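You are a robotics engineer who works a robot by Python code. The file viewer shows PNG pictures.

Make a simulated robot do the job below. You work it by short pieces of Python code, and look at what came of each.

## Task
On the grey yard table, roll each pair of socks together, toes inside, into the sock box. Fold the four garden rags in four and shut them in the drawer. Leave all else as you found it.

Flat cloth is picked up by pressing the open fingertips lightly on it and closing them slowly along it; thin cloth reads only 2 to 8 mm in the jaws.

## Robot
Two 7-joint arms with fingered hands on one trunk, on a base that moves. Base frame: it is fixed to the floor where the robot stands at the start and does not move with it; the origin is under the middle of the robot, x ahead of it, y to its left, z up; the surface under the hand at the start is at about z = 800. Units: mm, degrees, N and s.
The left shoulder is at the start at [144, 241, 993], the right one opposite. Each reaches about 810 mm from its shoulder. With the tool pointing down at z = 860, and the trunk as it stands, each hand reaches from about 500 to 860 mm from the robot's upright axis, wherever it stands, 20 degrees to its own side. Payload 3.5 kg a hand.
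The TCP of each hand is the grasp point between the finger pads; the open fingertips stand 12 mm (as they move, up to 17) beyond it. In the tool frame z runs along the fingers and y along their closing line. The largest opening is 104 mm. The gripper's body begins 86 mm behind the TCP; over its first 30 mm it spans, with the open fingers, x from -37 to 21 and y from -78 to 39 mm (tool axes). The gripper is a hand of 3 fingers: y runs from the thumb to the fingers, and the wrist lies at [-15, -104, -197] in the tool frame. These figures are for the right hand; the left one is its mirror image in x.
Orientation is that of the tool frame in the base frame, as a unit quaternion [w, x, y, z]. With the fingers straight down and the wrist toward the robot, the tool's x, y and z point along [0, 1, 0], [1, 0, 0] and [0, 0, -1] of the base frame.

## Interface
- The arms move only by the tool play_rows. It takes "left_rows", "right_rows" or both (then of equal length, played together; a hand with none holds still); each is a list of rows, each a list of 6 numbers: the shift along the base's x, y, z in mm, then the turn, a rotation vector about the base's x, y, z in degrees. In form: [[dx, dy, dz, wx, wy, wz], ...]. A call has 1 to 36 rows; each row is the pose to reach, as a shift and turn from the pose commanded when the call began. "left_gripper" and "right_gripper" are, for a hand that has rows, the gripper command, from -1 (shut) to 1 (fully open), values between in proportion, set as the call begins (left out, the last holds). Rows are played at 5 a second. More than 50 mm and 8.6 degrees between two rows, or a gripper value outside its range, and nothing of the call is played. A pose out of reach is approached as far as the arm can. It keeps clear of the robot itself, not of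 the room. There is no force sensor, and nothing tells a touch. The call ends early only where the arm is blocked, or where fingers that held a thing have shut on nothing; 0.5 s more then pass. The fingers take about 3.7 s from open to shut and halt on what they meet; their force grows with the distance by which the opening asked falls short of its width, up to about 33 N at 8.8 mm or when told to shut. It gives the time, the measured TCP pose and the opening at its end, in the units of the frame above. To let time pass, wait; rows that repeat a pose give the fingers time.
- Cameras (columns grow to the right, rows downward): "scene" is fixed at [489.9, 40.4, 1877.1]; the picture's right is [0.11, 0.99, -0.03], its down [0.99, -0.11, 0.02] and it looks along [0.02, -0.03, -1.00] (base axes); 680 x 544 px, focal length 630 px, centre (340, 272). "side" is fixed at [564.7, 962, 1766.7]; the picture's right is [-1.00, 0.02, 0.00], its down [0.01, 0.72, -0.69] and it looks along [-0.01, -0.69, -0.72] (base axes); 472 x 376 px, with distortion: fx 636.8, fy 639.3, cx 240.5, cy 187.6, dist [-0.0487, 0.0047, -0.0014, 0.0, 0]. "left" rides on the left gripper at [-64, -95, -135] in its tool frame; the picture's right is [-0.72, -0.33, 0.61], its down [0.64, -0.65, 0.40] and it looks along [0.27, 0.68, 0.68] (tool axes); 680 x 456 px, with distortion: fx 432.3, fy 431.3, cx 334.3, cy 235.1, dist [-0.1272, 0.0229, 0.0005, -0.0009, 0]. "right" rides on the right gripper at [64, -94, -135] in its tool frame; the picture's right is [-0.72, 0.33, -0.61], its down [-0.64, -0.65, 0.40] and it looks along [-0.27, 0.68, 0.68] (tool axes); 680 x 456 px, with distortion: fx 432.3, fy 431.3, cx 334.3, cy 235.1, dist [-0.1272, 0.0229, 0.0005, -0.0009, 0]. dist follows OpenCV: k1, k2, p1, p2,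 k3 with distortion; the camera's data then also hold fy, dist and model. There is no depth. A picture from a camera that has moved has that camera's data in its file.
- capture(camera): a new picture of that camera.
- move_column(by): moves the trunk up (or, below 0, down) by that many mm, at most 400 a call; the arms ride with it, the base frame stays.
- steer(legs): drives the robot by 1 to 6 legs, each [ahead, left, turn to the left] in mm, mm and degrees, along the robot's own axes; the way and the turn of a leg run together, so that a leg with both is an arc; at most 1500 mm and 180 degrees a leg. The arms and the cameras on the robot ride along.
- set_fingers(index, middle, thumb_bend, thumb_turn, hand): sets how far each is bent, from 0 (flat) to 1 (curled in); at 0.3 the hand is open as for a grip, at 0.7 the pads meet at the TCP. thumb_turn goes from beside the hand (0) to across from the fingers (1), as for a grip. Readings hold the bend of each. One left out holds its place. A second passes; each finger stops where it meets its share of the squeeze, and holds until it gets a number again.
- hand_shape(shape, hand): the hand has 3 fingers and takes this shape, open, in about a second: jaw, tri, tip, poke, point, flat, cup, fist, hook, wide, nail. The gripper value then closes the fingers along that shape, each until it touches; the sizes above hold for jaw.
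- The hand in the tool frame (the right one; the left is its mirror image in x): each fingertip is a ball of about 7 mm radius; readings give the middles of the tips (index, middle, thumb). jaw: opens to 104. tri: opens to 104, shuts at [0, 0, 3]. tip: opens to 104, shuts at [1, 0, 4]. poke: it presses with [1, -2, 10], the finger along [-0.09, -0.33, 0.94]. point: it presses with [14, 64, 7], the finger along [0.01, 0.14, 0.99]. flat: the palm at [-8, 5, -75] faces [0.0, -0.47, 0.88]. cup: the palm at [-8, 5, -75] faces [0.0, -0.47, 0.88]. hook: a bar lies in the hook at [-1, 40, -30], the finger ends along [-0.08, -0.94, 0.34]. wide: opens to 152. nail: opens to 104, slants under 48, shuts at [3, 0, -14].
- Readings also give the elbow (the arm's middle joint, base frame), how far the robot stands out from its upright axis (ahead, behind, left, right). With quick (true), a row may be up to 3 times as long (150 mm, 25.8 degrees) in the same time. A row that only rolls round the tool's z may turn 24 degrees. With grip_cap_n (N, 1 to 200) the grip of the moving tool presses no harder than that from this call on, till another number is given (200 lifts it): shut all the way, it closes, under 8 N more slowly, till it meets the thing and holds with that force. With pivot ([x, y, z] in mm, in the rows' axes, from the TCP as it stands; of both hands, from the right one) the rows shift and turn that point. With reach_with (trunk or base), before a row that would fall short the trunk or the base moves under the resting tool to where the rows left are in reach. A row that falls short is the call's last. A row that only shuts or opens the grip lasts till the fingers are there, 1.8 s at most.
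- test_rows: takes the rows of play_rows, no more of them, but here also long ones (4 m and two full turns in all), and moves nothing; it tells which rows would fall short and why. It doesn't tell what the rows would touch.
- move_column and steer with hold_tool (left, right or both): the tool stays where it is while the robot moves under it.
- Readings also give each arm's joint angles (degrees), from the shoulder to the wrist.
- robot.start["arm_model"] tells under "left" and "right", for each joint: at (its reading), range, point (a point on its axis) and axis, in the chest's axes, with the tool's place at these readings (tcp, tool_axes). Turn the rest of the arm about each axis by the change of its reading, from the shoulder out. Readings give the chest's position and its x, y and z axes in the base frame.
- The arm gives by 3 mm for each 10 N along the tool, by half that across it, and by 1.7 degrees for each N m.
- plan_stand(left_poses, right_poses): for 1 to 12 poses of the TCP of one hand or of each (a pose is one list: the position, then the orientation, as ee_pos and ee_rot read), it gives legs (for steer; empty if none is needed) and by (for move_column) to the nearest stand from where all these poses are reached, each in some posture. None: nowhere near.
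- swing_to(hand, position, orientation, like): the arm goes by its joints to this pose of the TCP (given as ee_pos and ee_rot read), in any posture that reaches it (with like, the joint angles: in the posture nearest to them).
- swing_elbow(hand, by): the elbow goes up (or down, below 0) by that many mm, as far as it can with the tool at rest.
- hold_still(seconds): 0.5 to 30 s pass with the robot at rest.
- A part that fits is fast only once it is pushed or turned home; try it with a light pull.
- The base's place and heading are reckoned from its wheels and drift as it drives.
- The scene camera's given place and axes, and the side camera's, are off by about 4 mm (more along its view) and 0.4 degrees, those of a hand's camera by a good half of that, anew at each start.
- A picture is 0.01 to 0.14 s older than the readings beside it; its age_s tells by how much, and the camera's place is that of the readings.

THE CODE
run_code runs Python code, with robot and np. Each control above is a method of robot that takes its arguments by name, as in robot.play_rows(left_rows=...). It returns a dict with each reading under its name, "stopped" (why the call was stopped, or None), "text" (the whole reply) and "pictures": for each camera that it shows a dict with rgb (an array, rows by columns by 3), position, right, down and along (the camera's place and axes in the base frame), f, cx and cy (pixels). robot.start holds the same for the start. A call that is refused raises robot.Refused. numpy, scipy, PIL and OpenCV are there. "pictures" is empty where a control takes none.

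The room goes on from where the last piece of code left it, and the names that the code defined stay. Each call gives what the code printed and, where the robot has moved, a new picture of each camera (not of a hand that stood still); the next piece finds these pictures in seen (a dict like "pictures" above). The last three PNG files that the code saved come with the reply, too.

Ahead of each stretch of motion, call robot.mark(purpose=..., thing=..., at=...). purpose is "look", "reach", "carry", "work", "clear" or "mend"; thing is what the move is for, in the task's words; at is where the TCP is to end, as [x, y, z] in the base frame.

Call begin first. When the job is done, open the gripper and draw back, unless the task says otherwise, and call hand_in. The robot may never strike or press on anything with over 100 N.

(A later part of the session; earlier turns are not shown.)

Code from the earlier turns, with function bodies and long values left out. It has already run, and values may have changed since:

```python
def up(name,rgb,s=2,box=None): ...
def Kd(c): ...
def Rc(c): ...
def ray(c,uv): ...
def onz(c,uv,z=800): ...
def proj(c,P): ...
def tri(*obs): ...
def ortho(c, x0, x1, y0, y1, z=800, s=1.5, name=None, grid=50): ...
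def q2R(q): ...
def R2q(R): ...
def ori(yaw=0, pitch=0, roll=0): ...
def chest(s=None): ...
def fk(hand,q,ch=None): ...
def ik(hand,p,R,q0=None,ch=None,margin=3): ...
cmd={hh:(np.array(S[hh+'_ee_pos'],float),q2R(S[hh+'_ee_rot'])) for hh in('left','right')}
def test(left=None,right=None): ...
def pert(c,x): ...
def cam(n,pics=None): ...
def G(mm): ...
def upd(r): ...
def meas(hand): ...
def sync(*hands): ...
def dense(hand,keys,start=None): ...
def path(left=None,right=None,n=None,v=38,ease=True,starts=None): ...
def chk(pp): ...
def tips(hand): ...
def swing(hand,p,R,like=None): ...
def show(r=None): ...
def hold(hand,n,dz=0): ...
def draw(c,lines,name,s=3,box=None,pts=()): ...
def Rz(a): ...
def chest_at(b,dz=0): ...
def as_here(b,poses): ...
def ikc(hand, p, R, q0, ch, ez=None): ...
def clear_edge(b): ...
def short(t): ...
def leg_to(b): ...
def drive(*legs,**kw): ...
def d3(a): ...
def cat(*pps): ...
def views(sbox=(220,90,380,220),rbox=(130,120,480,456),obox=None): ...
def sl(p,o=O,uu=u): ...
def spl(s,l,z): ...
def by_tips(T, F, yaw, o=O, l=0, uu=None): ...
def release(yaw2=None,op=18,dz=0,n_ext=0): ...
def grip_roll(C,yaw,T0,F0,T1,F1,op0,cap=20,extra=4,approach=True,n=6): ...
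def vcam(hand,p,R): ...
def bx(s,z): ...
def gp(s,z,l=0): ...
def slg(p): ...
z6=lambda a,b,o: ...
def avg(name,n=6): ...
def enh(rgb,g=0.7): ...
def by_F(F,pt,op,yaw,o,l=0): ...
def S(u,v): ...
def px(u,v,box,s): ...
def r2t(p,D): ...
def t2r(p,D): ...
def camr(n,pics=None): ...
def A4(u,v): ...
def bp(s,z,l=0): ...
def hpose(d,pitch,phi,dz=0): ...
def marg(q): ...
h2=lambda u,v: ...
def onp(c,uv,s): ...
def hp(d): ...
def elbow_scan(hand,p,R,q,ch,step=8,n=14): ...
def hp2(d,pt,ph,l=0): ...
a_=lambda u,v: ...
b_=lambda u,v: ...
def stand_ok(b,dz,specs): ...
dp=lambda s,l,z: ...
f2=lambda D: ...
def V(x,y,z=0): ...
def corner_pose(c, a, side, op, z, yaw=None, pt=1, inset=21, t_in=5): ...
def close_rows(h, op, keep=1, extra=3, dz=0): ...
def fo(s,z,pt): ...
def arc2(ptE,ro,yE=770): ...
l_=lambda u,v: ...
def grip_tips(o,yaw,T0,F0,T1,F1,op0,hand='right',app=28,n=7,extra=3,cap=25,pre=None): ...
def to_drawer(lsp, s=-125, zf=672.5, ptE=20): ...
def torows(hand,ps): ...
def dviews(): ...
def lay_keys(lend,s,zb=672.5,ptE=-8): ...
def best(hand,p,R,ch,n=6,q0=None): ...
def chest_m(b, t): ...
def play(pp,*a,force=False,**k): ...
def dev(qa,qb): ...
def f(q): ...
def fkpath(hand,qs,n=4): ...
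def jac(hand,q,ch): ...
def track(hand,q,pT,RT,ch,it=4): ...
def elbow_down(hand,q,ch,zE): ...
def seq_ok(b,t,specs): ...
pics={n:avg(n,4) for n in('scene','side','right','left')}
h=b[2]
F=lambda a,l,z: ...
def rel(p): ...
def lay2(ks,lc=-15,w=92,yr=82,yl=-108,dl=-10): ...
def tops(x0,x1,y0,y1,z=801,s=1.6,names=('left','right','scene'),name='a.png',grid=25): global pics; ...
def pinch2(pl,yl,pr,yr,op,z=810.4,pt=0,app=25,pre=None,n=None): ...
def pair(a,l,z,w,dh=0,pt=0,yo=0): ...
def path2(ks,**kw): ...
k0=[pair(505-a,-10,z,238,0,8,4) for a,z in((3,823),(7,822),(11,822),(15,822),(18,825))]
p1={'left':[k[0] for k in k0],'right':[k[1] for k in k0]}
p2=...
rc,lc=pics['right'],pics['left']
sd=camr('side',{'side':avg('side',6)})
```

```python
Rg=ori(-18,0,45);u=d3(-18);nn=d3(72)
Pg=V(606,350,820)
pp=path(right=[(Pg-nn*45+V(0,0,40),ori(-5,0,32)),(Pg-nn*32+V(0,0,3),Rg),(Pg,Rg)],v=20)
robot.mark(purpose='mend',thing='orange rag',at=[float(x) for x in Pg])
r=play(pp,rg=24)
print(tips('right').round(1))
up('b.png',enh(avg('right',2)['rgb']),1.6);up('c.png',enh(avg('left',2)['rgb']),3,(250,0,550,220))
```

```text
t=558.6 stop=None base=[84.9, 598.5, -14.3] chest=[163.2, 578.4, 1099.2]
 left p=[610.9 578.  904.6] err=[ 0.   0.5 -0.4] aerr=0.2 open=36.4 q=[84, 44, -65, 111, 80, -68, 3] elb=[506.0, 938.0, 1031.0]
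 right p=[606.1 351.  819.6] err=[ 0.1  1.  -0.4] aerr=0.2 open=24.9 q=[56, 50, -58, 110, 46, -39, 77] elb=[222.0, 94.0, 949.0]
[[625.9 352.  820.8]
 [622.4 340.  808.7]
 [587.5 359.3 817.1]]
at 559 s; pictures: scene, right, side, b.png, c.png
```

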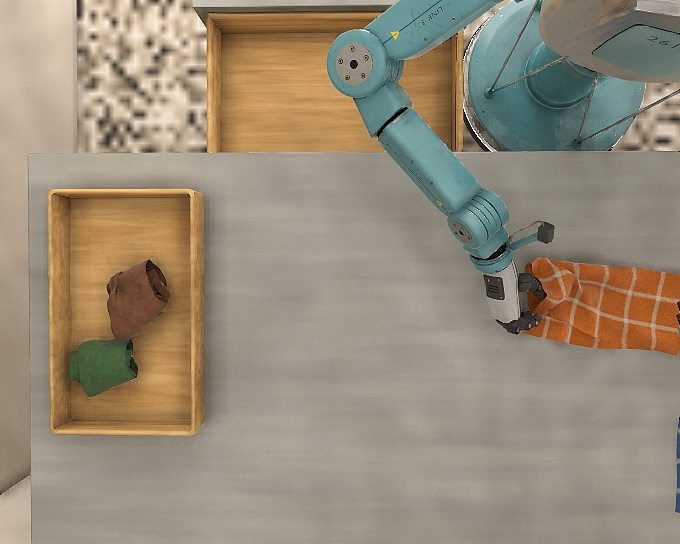

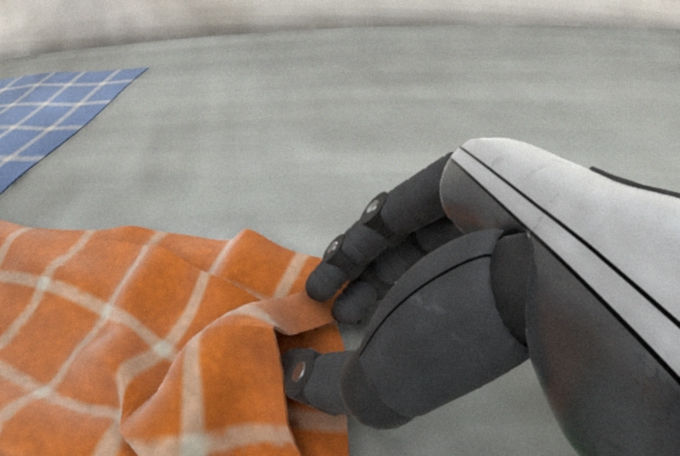

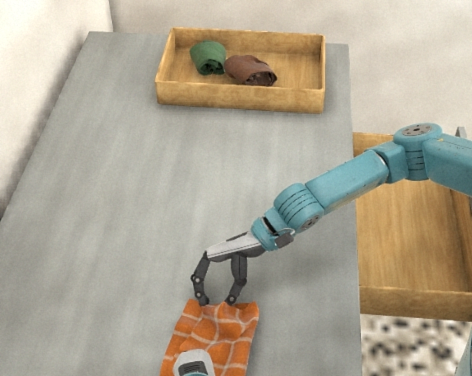

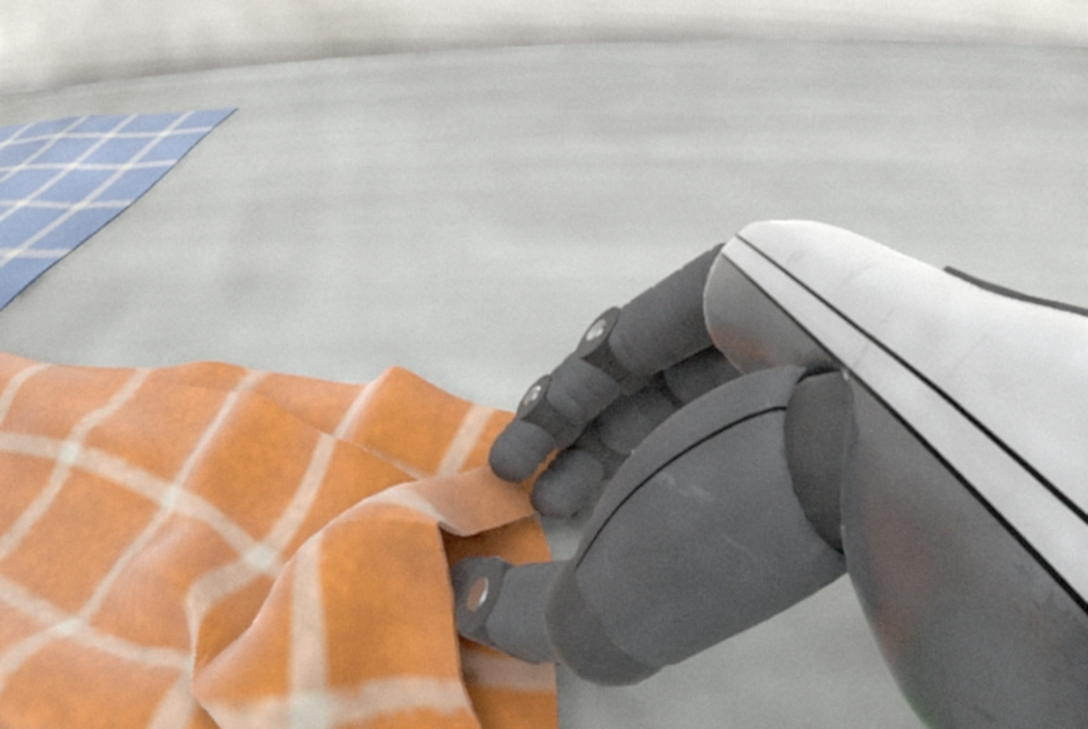

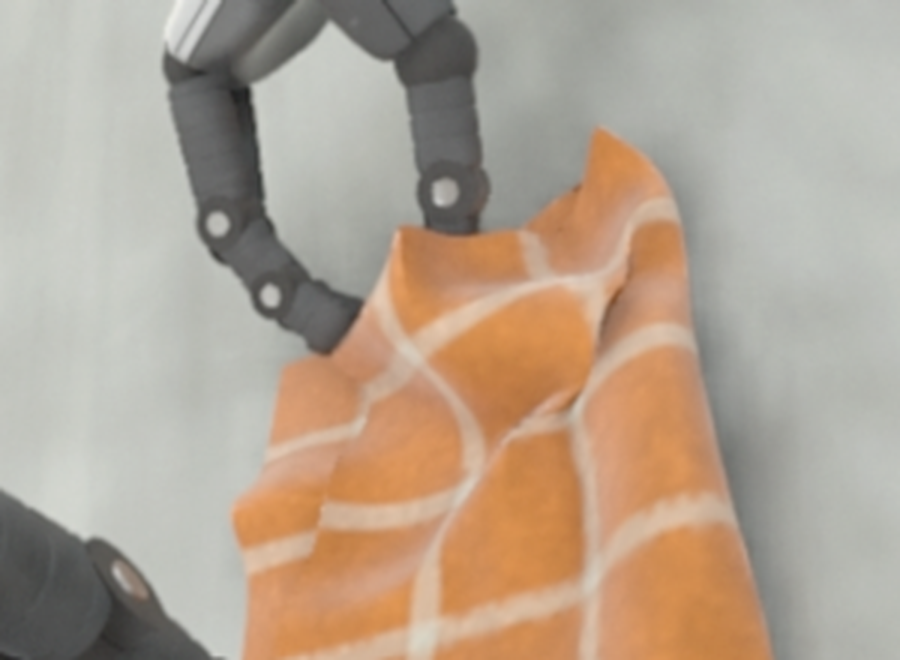

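```python
p,R=cmd['right']
r=play({'right':[(p+V(0,0,4)+nn*1+u*k,R) for k in(0,.5,1,1.5,2,2,2)]},rg=0,grip_cap_n=20,quiet=True)
r=play(path(right=[(V(620,340,830),ori(-15,8,42)),(V(632,330,826),ori(-14,18,38))],n=6))
print(tips('right').round(1))
up('b.png',enh(avg('right',2)['rgb']),1.6);up('c.png',enh(avg('left',2)['rgb']),3,(250,0,550,220));up('a.png',enh(avg('scene',3)['rgb']),6,(490,240,680,370))
```

```text
t=562.8 stop=None base=[84.9, 598.5, -14.3] chest=[162.9, 578.5, 1099.6]
 left p=[610.9 578.  904. ] err=[ 0.   0.5 -1. ] aerr=0.2 open=36.4 q=[84, 44, -65, 111, 80, -68, 3] elb=[506.0, 938.0, 1031.0]
 right p=[632.3 331.4 825. ] err=[ 0.3  1.4 -1. ] aerr=0.2 open=0.0 q=[50, 46, -54, 112, 17, -44, 89] elb=[219.0, 110.0, 923.0]
[[638.6 337.1 827.3]
 [634.7 323.9 816.4]
 [628.8 334.  821.3]]
at 563 s; pictures: scene, right, side, b.png, c.png, a.png
```

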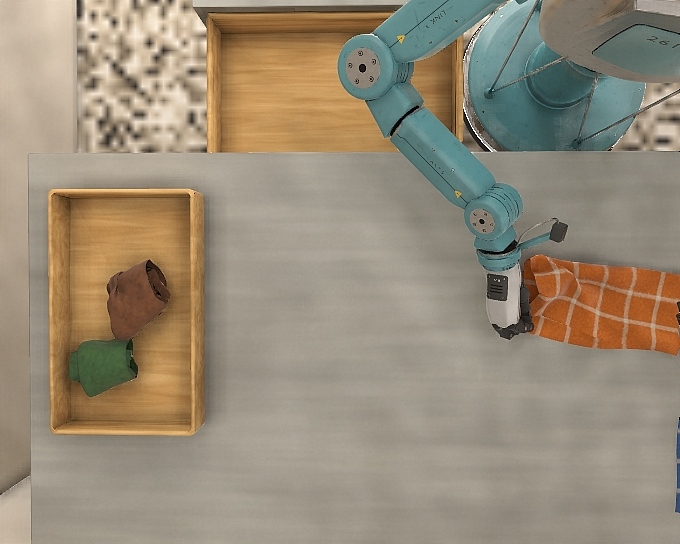

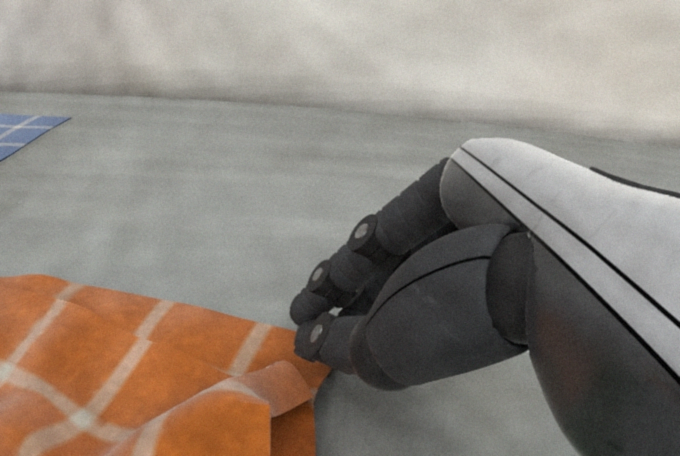

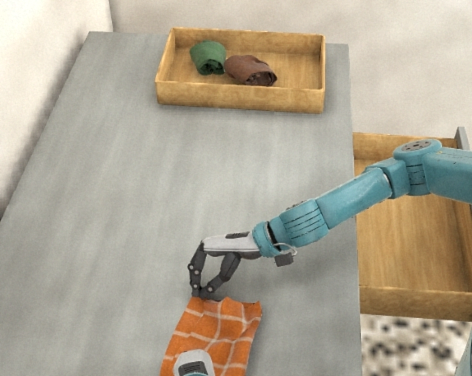

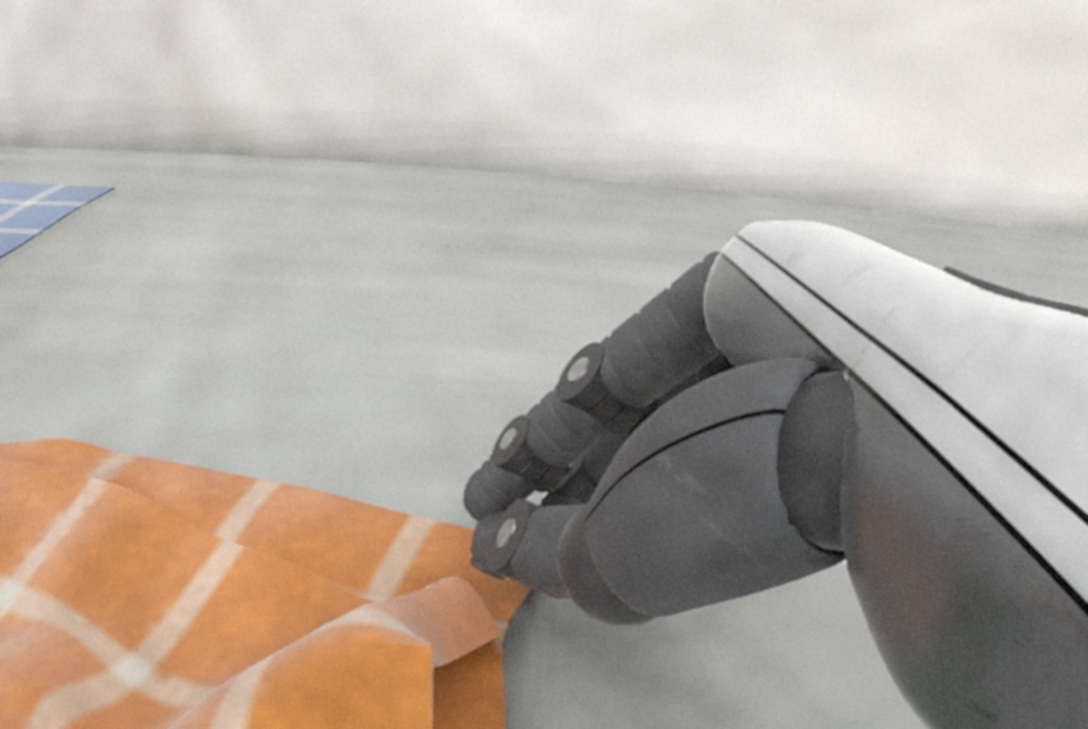

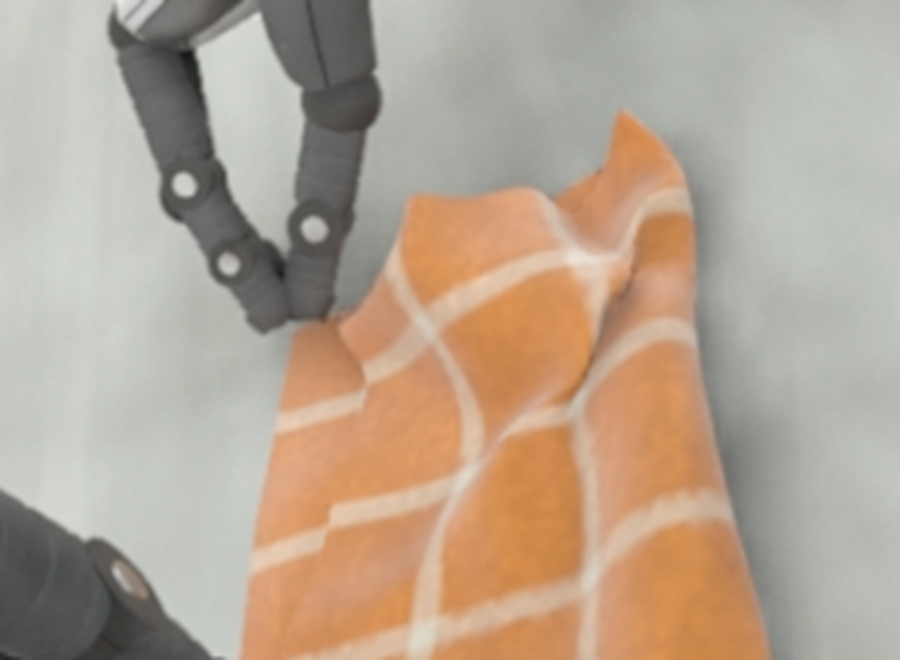

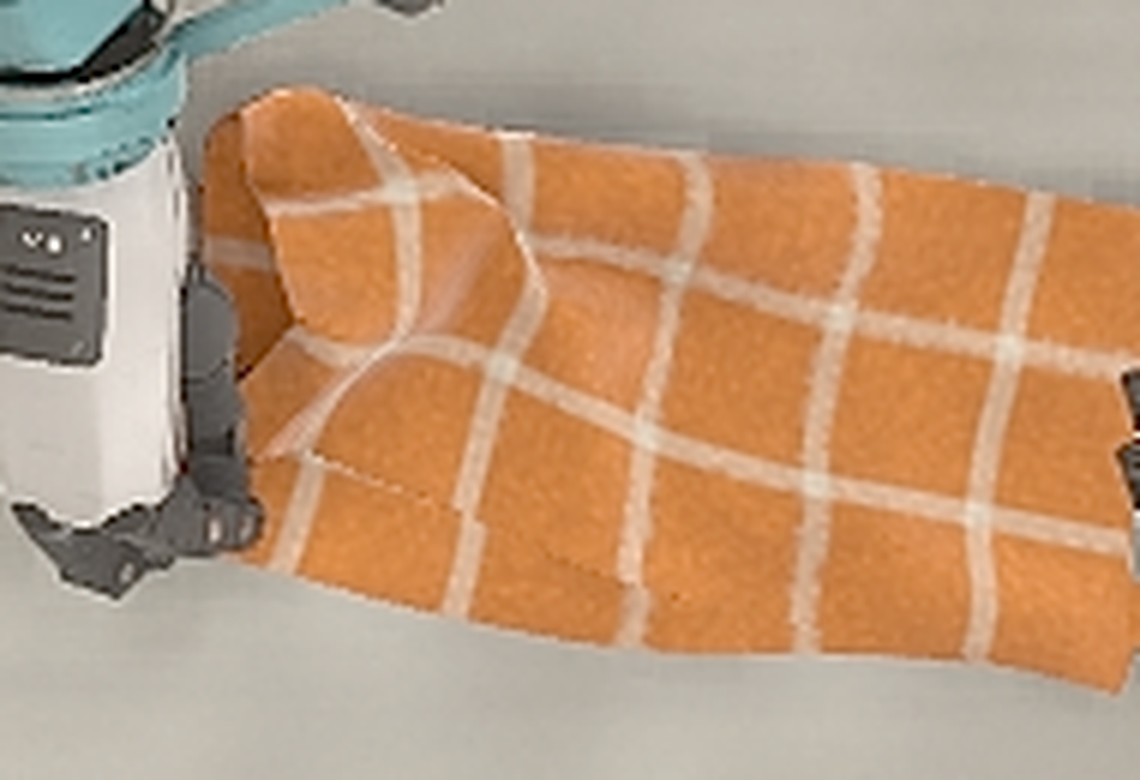

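```python
rc=avg('right',2);lc=avg('left',2)
print(tri((rc,(270,403)),(lc,(250+410/3,197/3))))
o=V(588,356);yaw=-16
robot.mark(purpose='mend',thing='orange rag',at=[606.,334.,834.])
ok=grip_tips(o,yaw,(-26,820),(30,817),(-3,821),(12,820),41,app=38,n=11,pre=[(V(622,335,865),ori(-15,8,20))])
p,R=cmd['right'];print(p)
r=play(path(right=[(V(600,342,838),R),(V(610,328,836),ori(yaw,12))],n=5))
up('b.png',enh(avg('right',2)['rgb']),1.6);up('c.png',enh(avg('left',2)['rgb']),3,(250,0,550,220));up('a.png',enh(avg('scene',3)['rgb']),6,(490,240,680,370))
```

```text
(array([581.7, 350.7, 839.5]), [1.1, 1.1])
set [[28.9, 8.0, 815.3], [29.7, -9.8, 815.9], [-26.1, 2.4, 820.0]] [ 0.3  1.6 -0.6]
shut [[7.0, 3.9, 5.0], [-8.7, 2.0, 3.0], [-0.2, -10.3, 4.3]] 0.0 [-0.   1.1 -1.3]
[592.54947525 354.69545896 823.99224805]
t=571.7 stop=None base=[84.9, 598.5, -14.3] chest=[163.2, 578.5, 1099.2]
 left p=[611.  578.1 903.9] err=[ 0.1  0.6 -1.1] aerr=0.2 open=36.4 q=[84, 44, -65, 111, 80, -68, 3] elb=[506.0, 938.0, 1031.0]
 right p=[610.1 329.1 835.8] err=[ 0.1  1.1 -0.2] aerr=0.2 open=0.0 q=[72, 37, -71, 116, 21, -85, 73] elb=[304.0, 130.0, 971.0]
at 572 s; pictures: scene, right, side, b.png, c.png, a.png
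```

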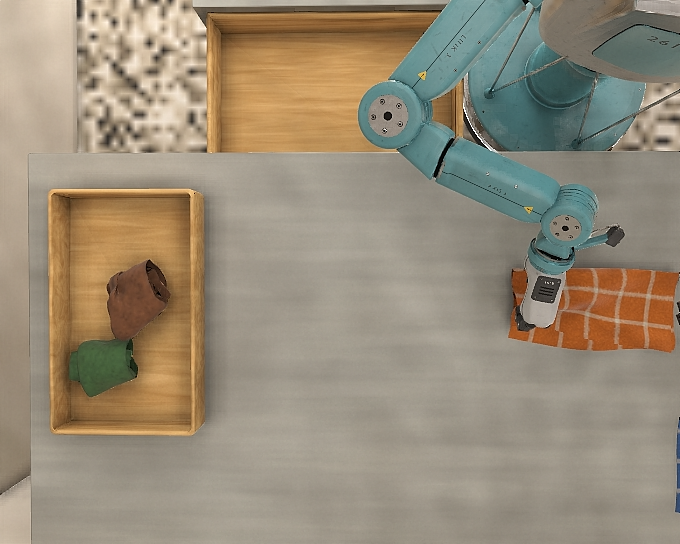

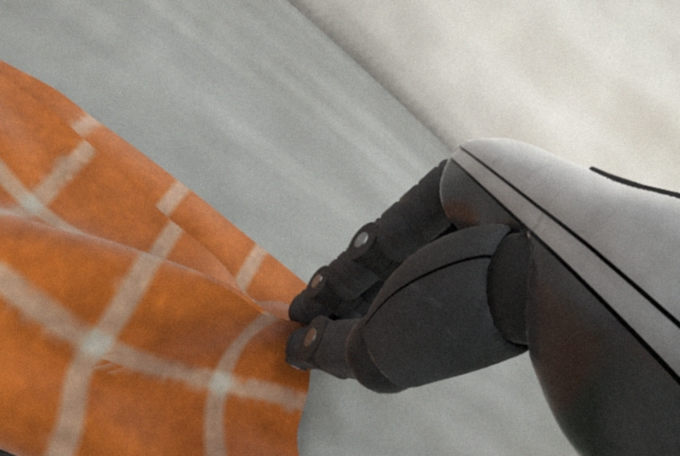

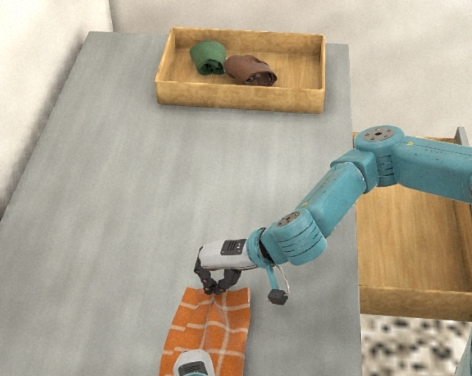

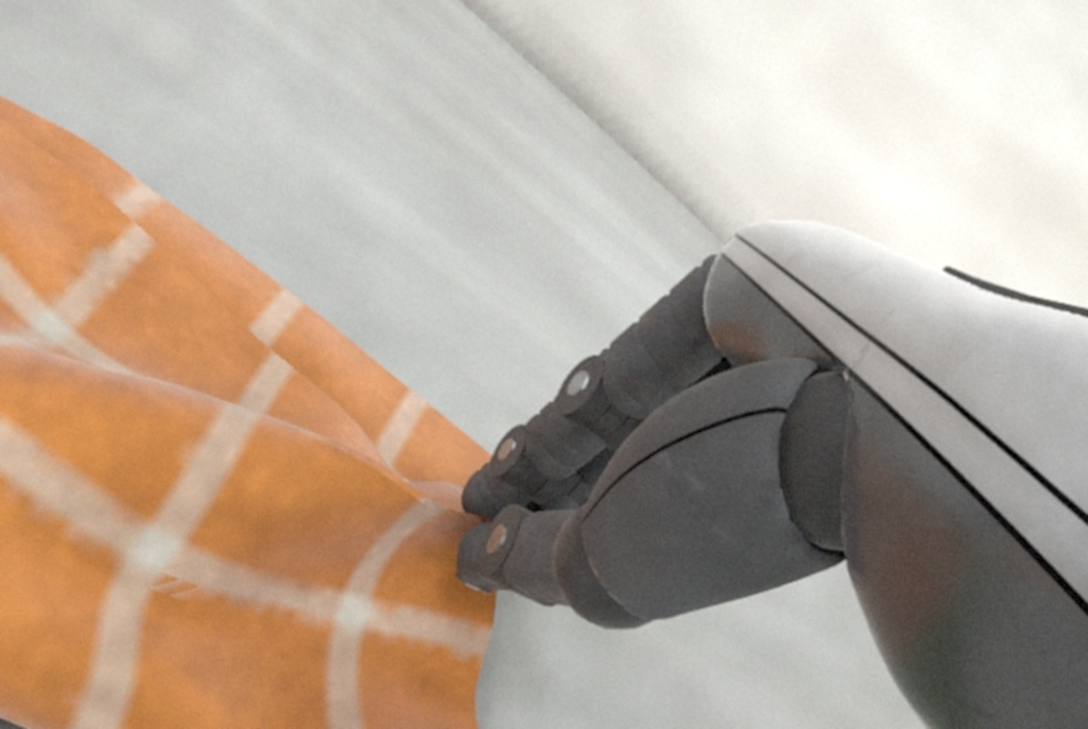

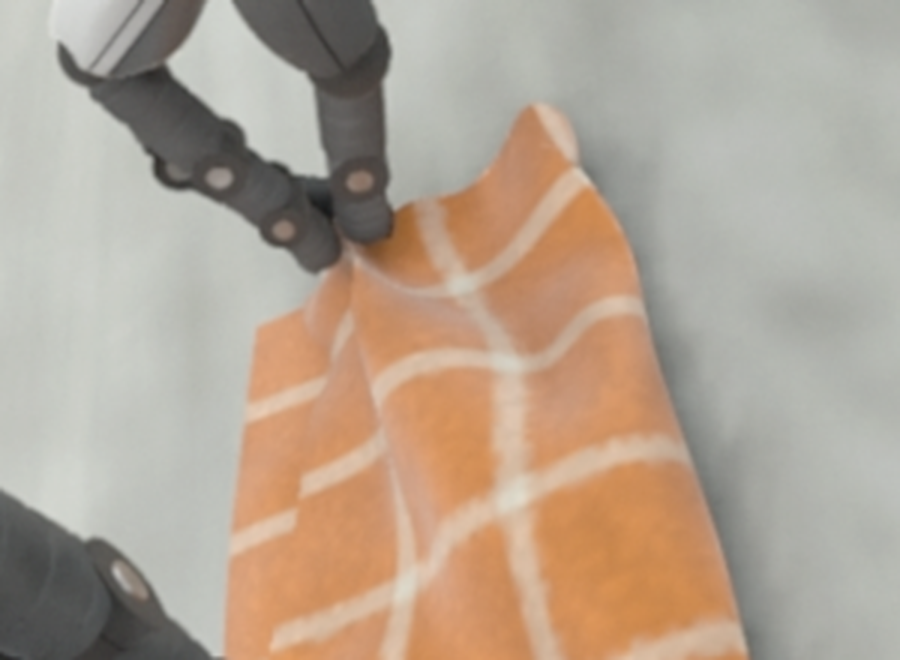

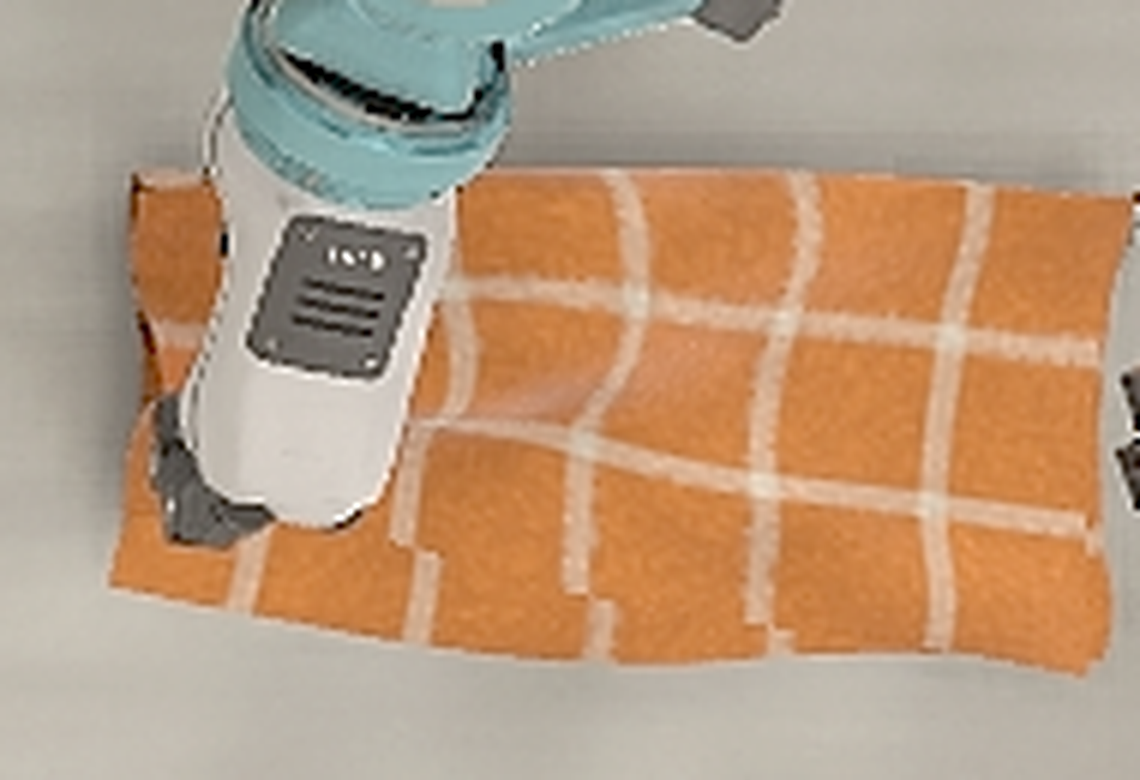

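```python
p,R=cmd['right'];u=d3(-12)
rows=[(V(p[0],p[1],z)+u*a,ori(-16,pt)) for a,z,pt in((2,836,11),(6,834,9),(10,830,6),(14,825,3),(18,820,1),(22,816.5,0),(27,815.5,0),(32,815.5,0),(37,816,0),(42,822,0))]
p2=path(right=[(rows[-1][0]+V(0,0,35),ori(-10,0)),(V(625,330,905),ori(55,0))],starts={'right':rows[-1]})
robot.mark(purpose='mend',thing='orange rag',at=[625.,330.,905.])
r=play(cat({'right':rows},p2),rg=44)
tops(480,780,280,650,grid=50,z=806);up('b.png',enh(pics['right']['rgb']),1.6);up('c.png',enh(pics['left']['rgb']),1.6)
```

```text
t=576.5 stop=None base=[84.9, 598.5, -14.3] chest=[163.3, 578.4, 1098.7]
 left p=[610.9 578.  904. ] err=[ 0.   0.5 -1. ] aerr=0.2 open=36.4 q=[84, 44, -65, 111, 80, -68, 3] elb=[506.0, 938.0, 1030.0]
 right p=[625.3 330.6 904.2] err=[ 0.3  0.6 -0.8] aerr=0.1 open=44.2 q=[86, 36, -61, 85, 90, -73, -26] elb=[330.0, 128.0, 1029.0]
at 576 s; pictures: scene, right, side, a.png, b.png, c.png
```

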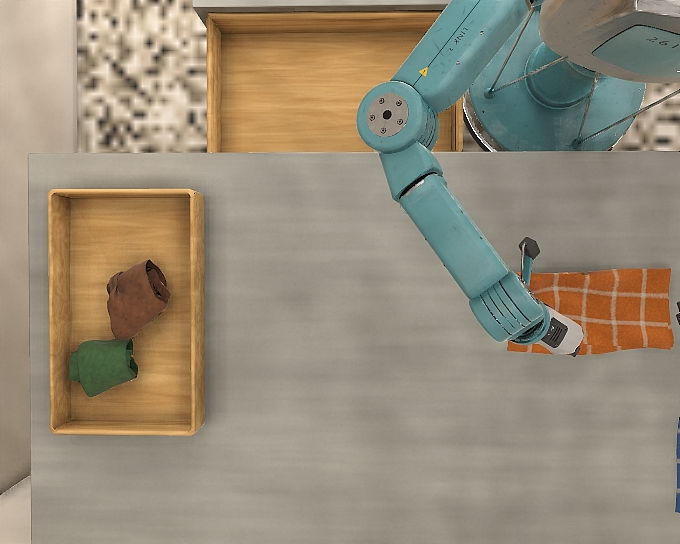

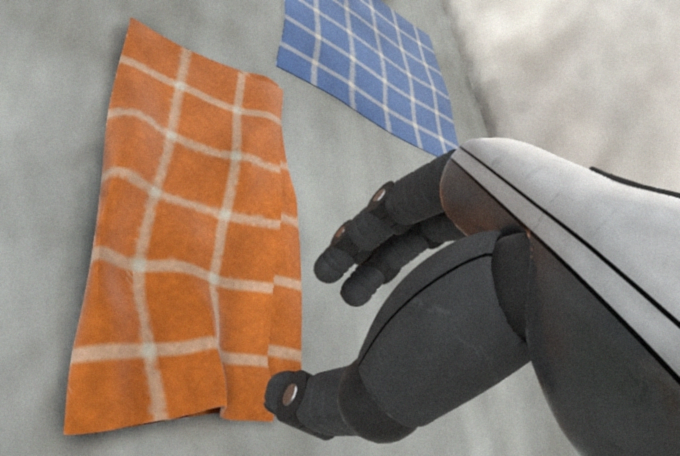

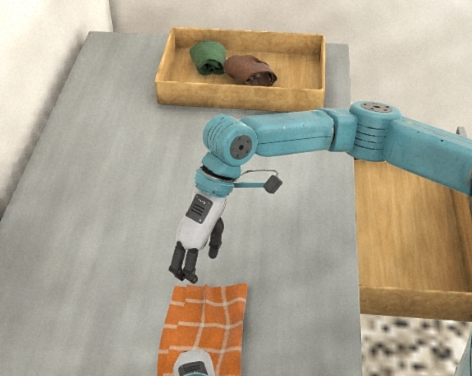

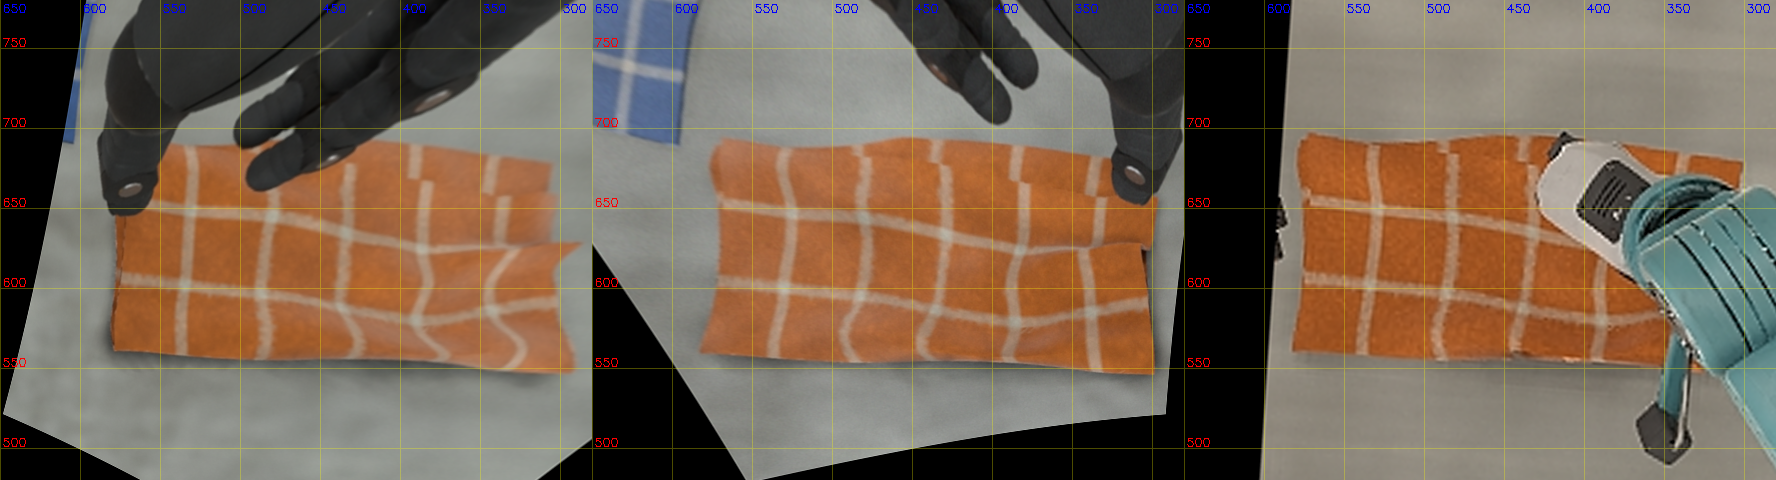

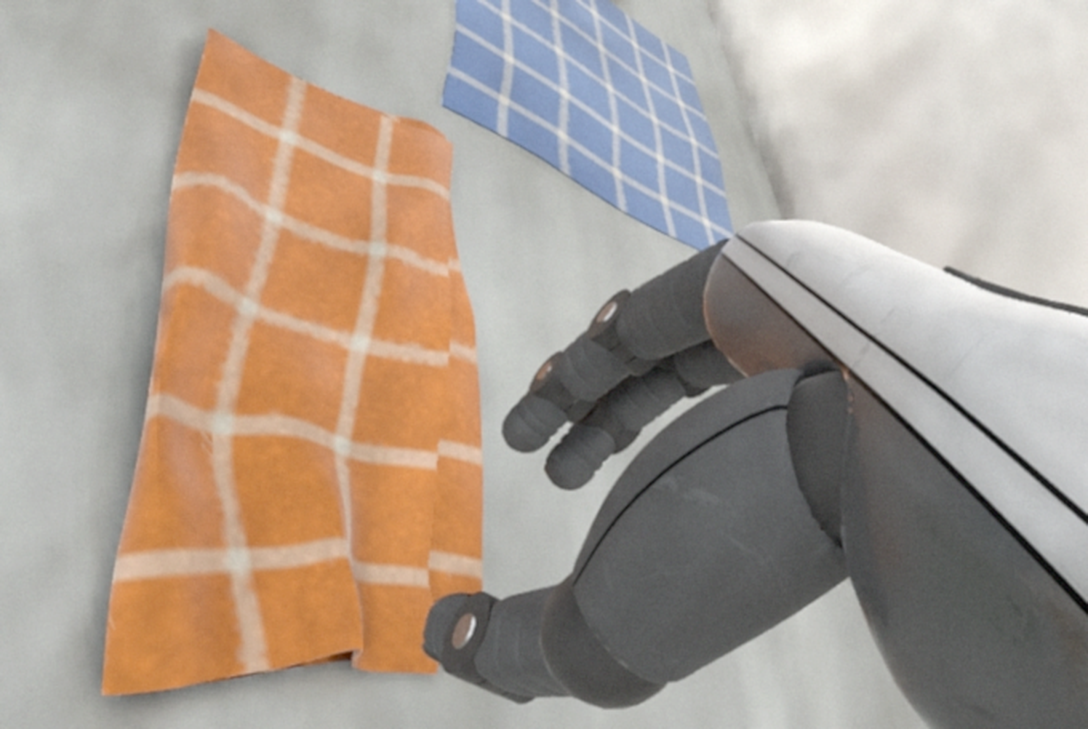

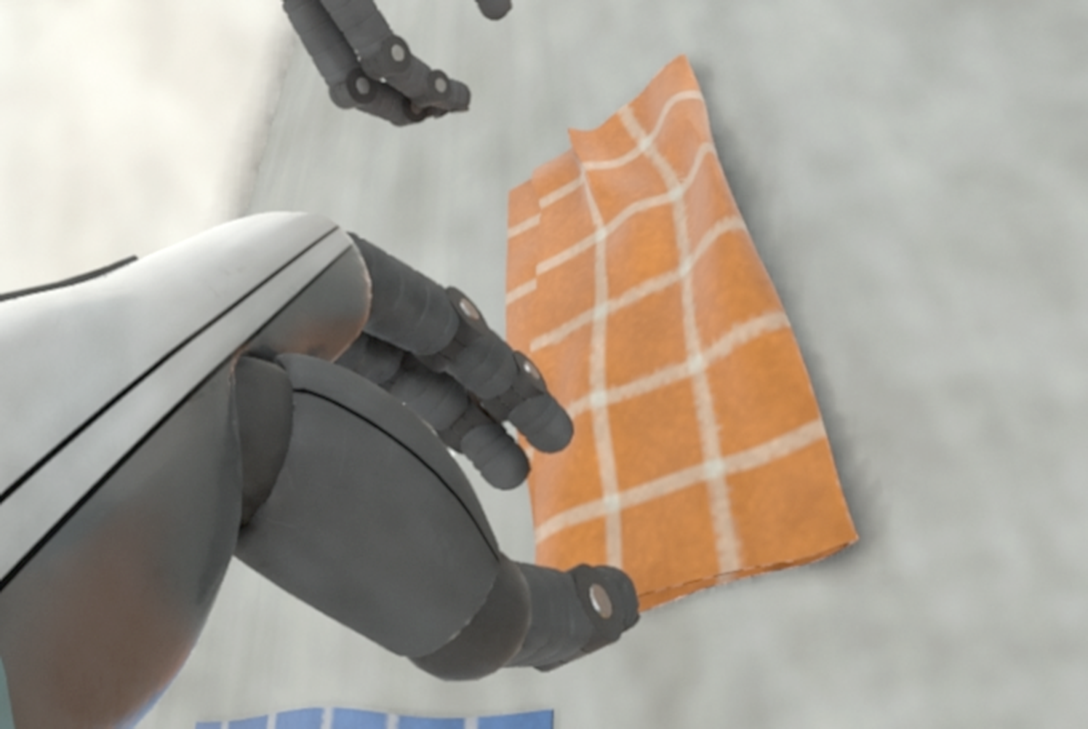

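```python
PL,PR=V(574,439),V(663,433);yl,yr=-93,87
def face(c,a,z,w,pt=0,ro=0):
    # hands facing each other on a line of heading a through c; left near, right far
    c=V(c[0],c[1],z);u=d3(a);return (c-u*w/2,ori(a-90,-pt,ro)),(c+u*w/2,ori(a+90,pt,ro))
c2=(PL+PR)/2;W=89
k1=[((PL+V(0,20,860),ori(yl+8,0)),(PR+V(0,-20,860),ori(yr-8,0))),face(c2,-3.5,835,W),face(c2,-3.5,811,W)]
k2=[face(c2,-3.5,870,W),face(c2+V(-45,10),-16,975,W+2)]
pp=path2(k1+k2);print(chk(pp))
```

```text
True
at 576 s; pictures: scene, side
```

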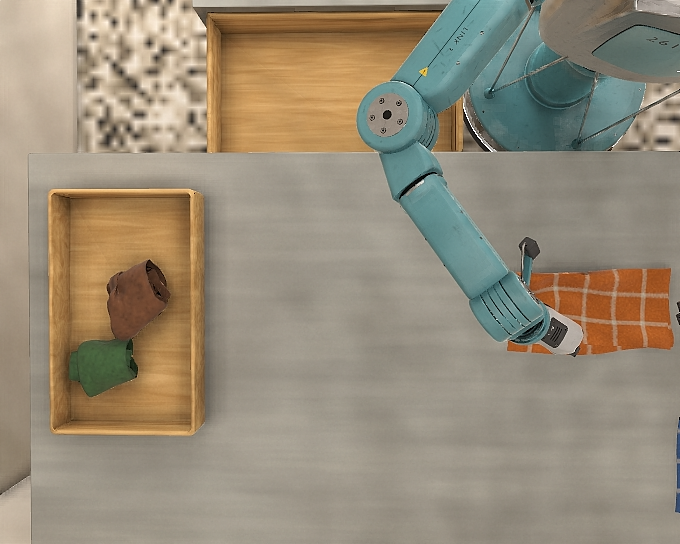

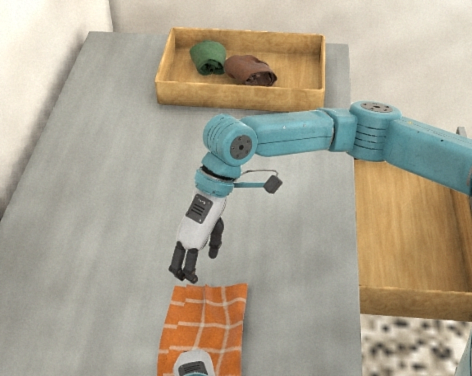

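```python
robot.mark(purpose='reach',thing='orange rag',at=[float(c2[0]),float(c2[1]),811.])
kk=face(c2,-3.5,811,W)
pinch2(kk[0][0],-93.5,kk[1][0],86.5,48,z=811,app=28,pre=([k1[0][0]],[k1[0][1]]))
robot.mark(purpose='work',thing='orange rag',at=[float(c2[0]),float(c2[1]),880.])
r=play(path2([face(c2,-3.5,875,W)],n=5))
up('b.png',enh(avg('right',2)['rgb']),1.6);up('c.png',enh(avg('left',2)['rgb']),1.6);up('a.png',enh(avg('side',4)['rgb']),4,(110,170,370,376))
```

```text
left [-0.4 -0.3  2.3] [809.  809.3 810.5] 47.3
right [0.2 1.7 2.6] [809.7 810.2 810.3] 47.6
left 0.0 [[-6.5, -0.3, 2.6], [9.3, -2.6, 2.2], [-0.4, -5.1, 3.1]]
right 0.0 [[7.6, 1.2, 3.5], [-13.3, -0.4, 2.8], [0.7, -13.7, 3.2]]
t=585.9 stop=None base=[84.9, 598.5, -14.3] chest=[163.0, 578.4, 1099.4]
 left p=[574.2 439.5 874.7] err=[ 0.1  0.8 -0.3] aerr=0.3 open=0.0 q=[86, 19, -70, 92, 81, -68, -12] elb=[532.0, 808.0, 1014.0]
 right p=[663.7 434.2 874.9] err=[ 0.8  0.9 -0.1] aerr=0.1 open=0.0 q=[90, 9, -63, 51, 97, -83, -64] elb=[407.0, 248.0, 1038.0]
at 586 s; pictures: scene, right, left, side, b.png, c.png, a.png
```

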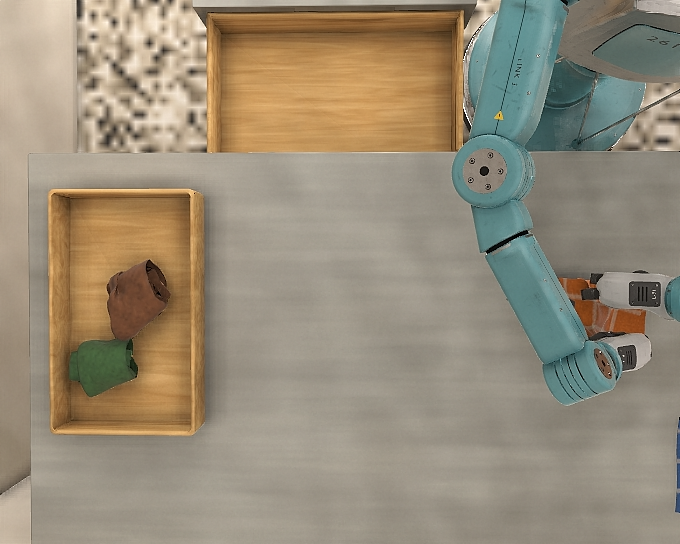

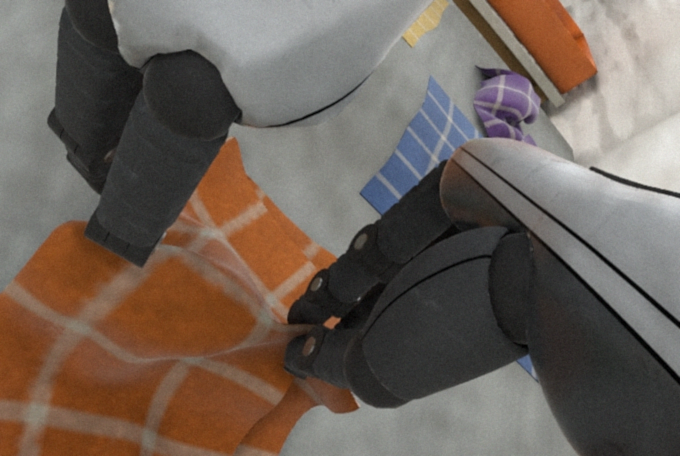

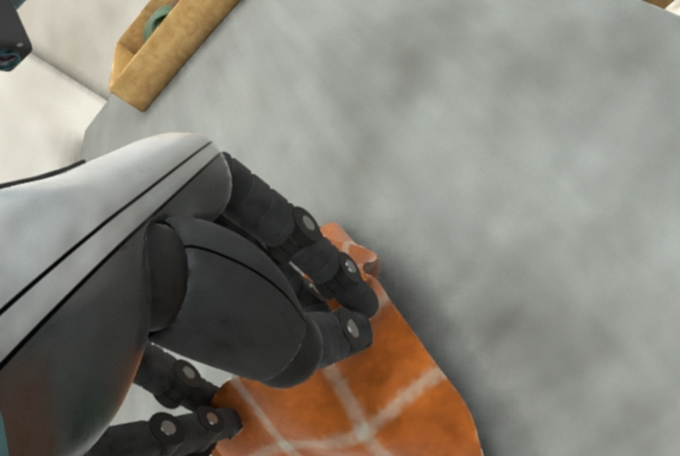

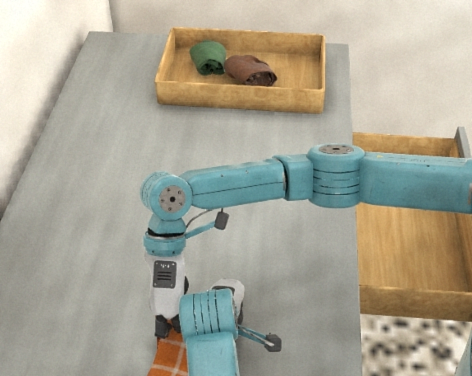

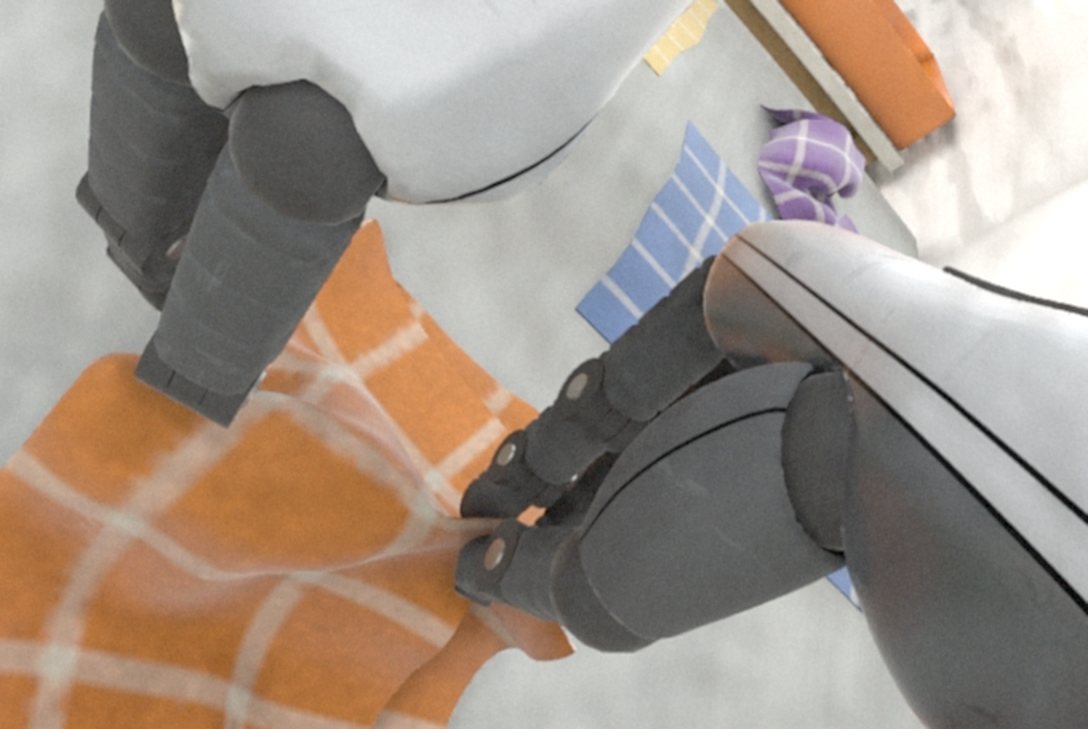

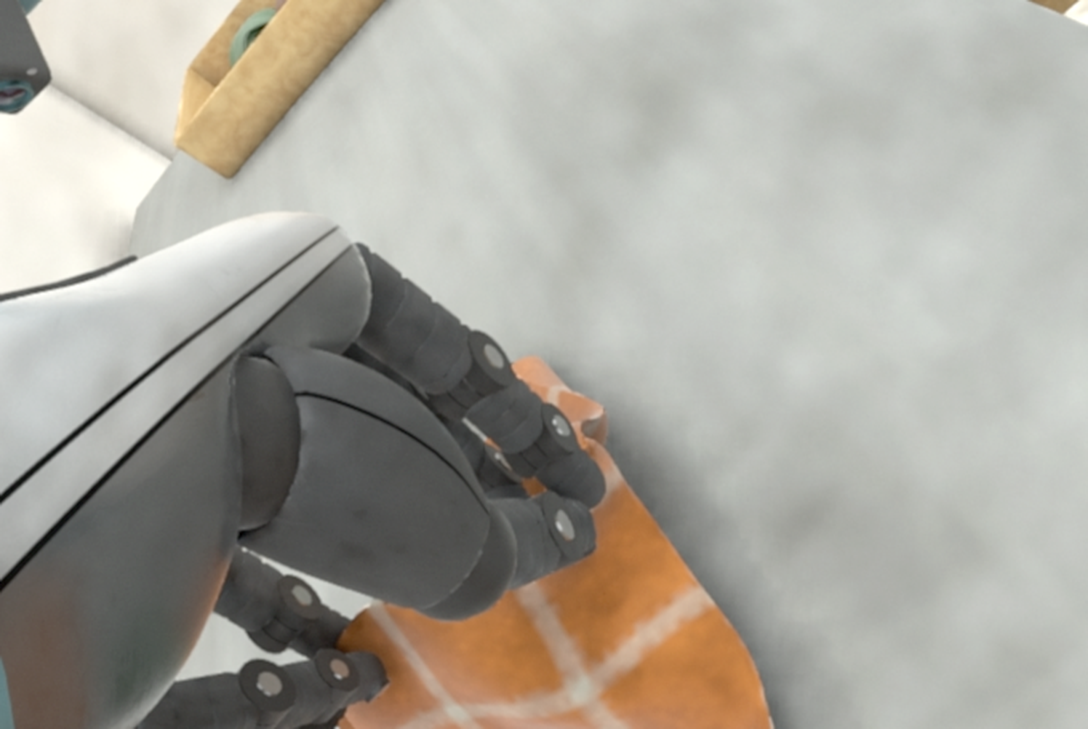

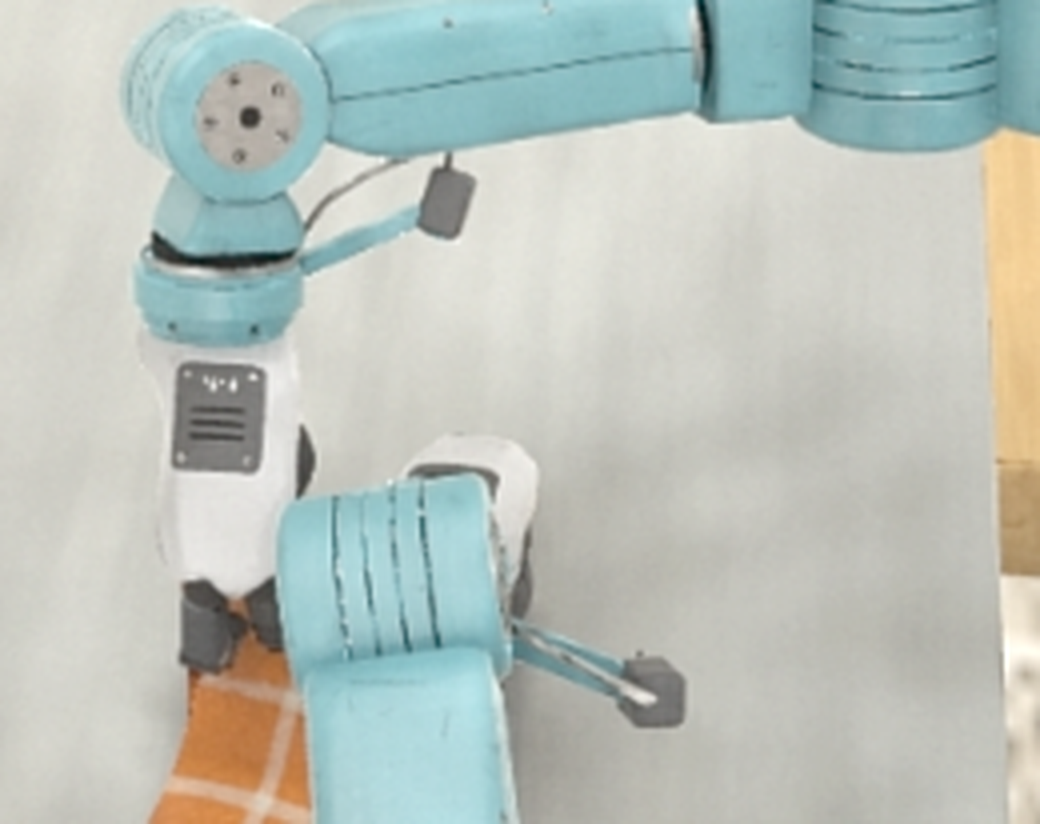

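```python
rc=avg('right',2);lc=avg('left',2);sc=camr('scene',{'scene':avg('scene',3)})
for z in(805,815,825,835,845,855):
    print(z,'L mid',onz(lc,(383,298),z).round(),'L next',onz(lc,(440,375),z).round(),'Lx',onz(lc,(363,433),z).round(),'| R next',onz(rc,(7,288),z).round(),'Rx',onz(rc,(75,326),z).round(),'R mid x',onz(rc,(165,247),z).round())
up('a.png',enh(sc['rgb']),8,(540,250,680,370));up('b.png',enh(rc['rgb']),3,(0,130,360,456));up('c.png',enh(lc['rgb']),4,(200,200,500,456))
```

```text
805 L mid [578. 394. 805.] L next [575. 453. 805.] Lx [628. 451. 805.] | R next [557. 401. 805.] Rx [589. 403. 805.] R mid x [600. 461. 805.]
815 L mid [575. 401. 815.] L next [572. 457. 815.] Lx [623. 456. 815.] | R next [559. 398. 815.] Rx [589. 400. 815.] R mid x [600. 455. 815.]
825 L mid [572. 408. 825.] L next [569. 461. 825.] Lx [617. 460. 825.] | R next [561. 395. 825.] Rx [589. 397. 825.] R mid x [599. 449. 825.]
835 L mid [569. 415. 835.] L next [566. 465. 835.] Lx [612. 464. 835.] | R next [562. 392. 835.] Rx [589. 394. 835.] R mid x [599. 444. 835.]
845 L mid [566. 422. 845.] L next [563. 469. 845.] Lx [606. 468. 845.] | R next [564. 390. 845.] Rx [590. 391. 845.] R mid x [598. 438. 845.]
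855 L mid [563. 429. 855.] L next [561. 473. 855.] Lx [601. 472. 855.] | R next [566. 387. 855.] Rx [590. 389. 855.] R mid x [598. 432. 855.]
at 586 s; pictures: a.png, b.png, c.png
```

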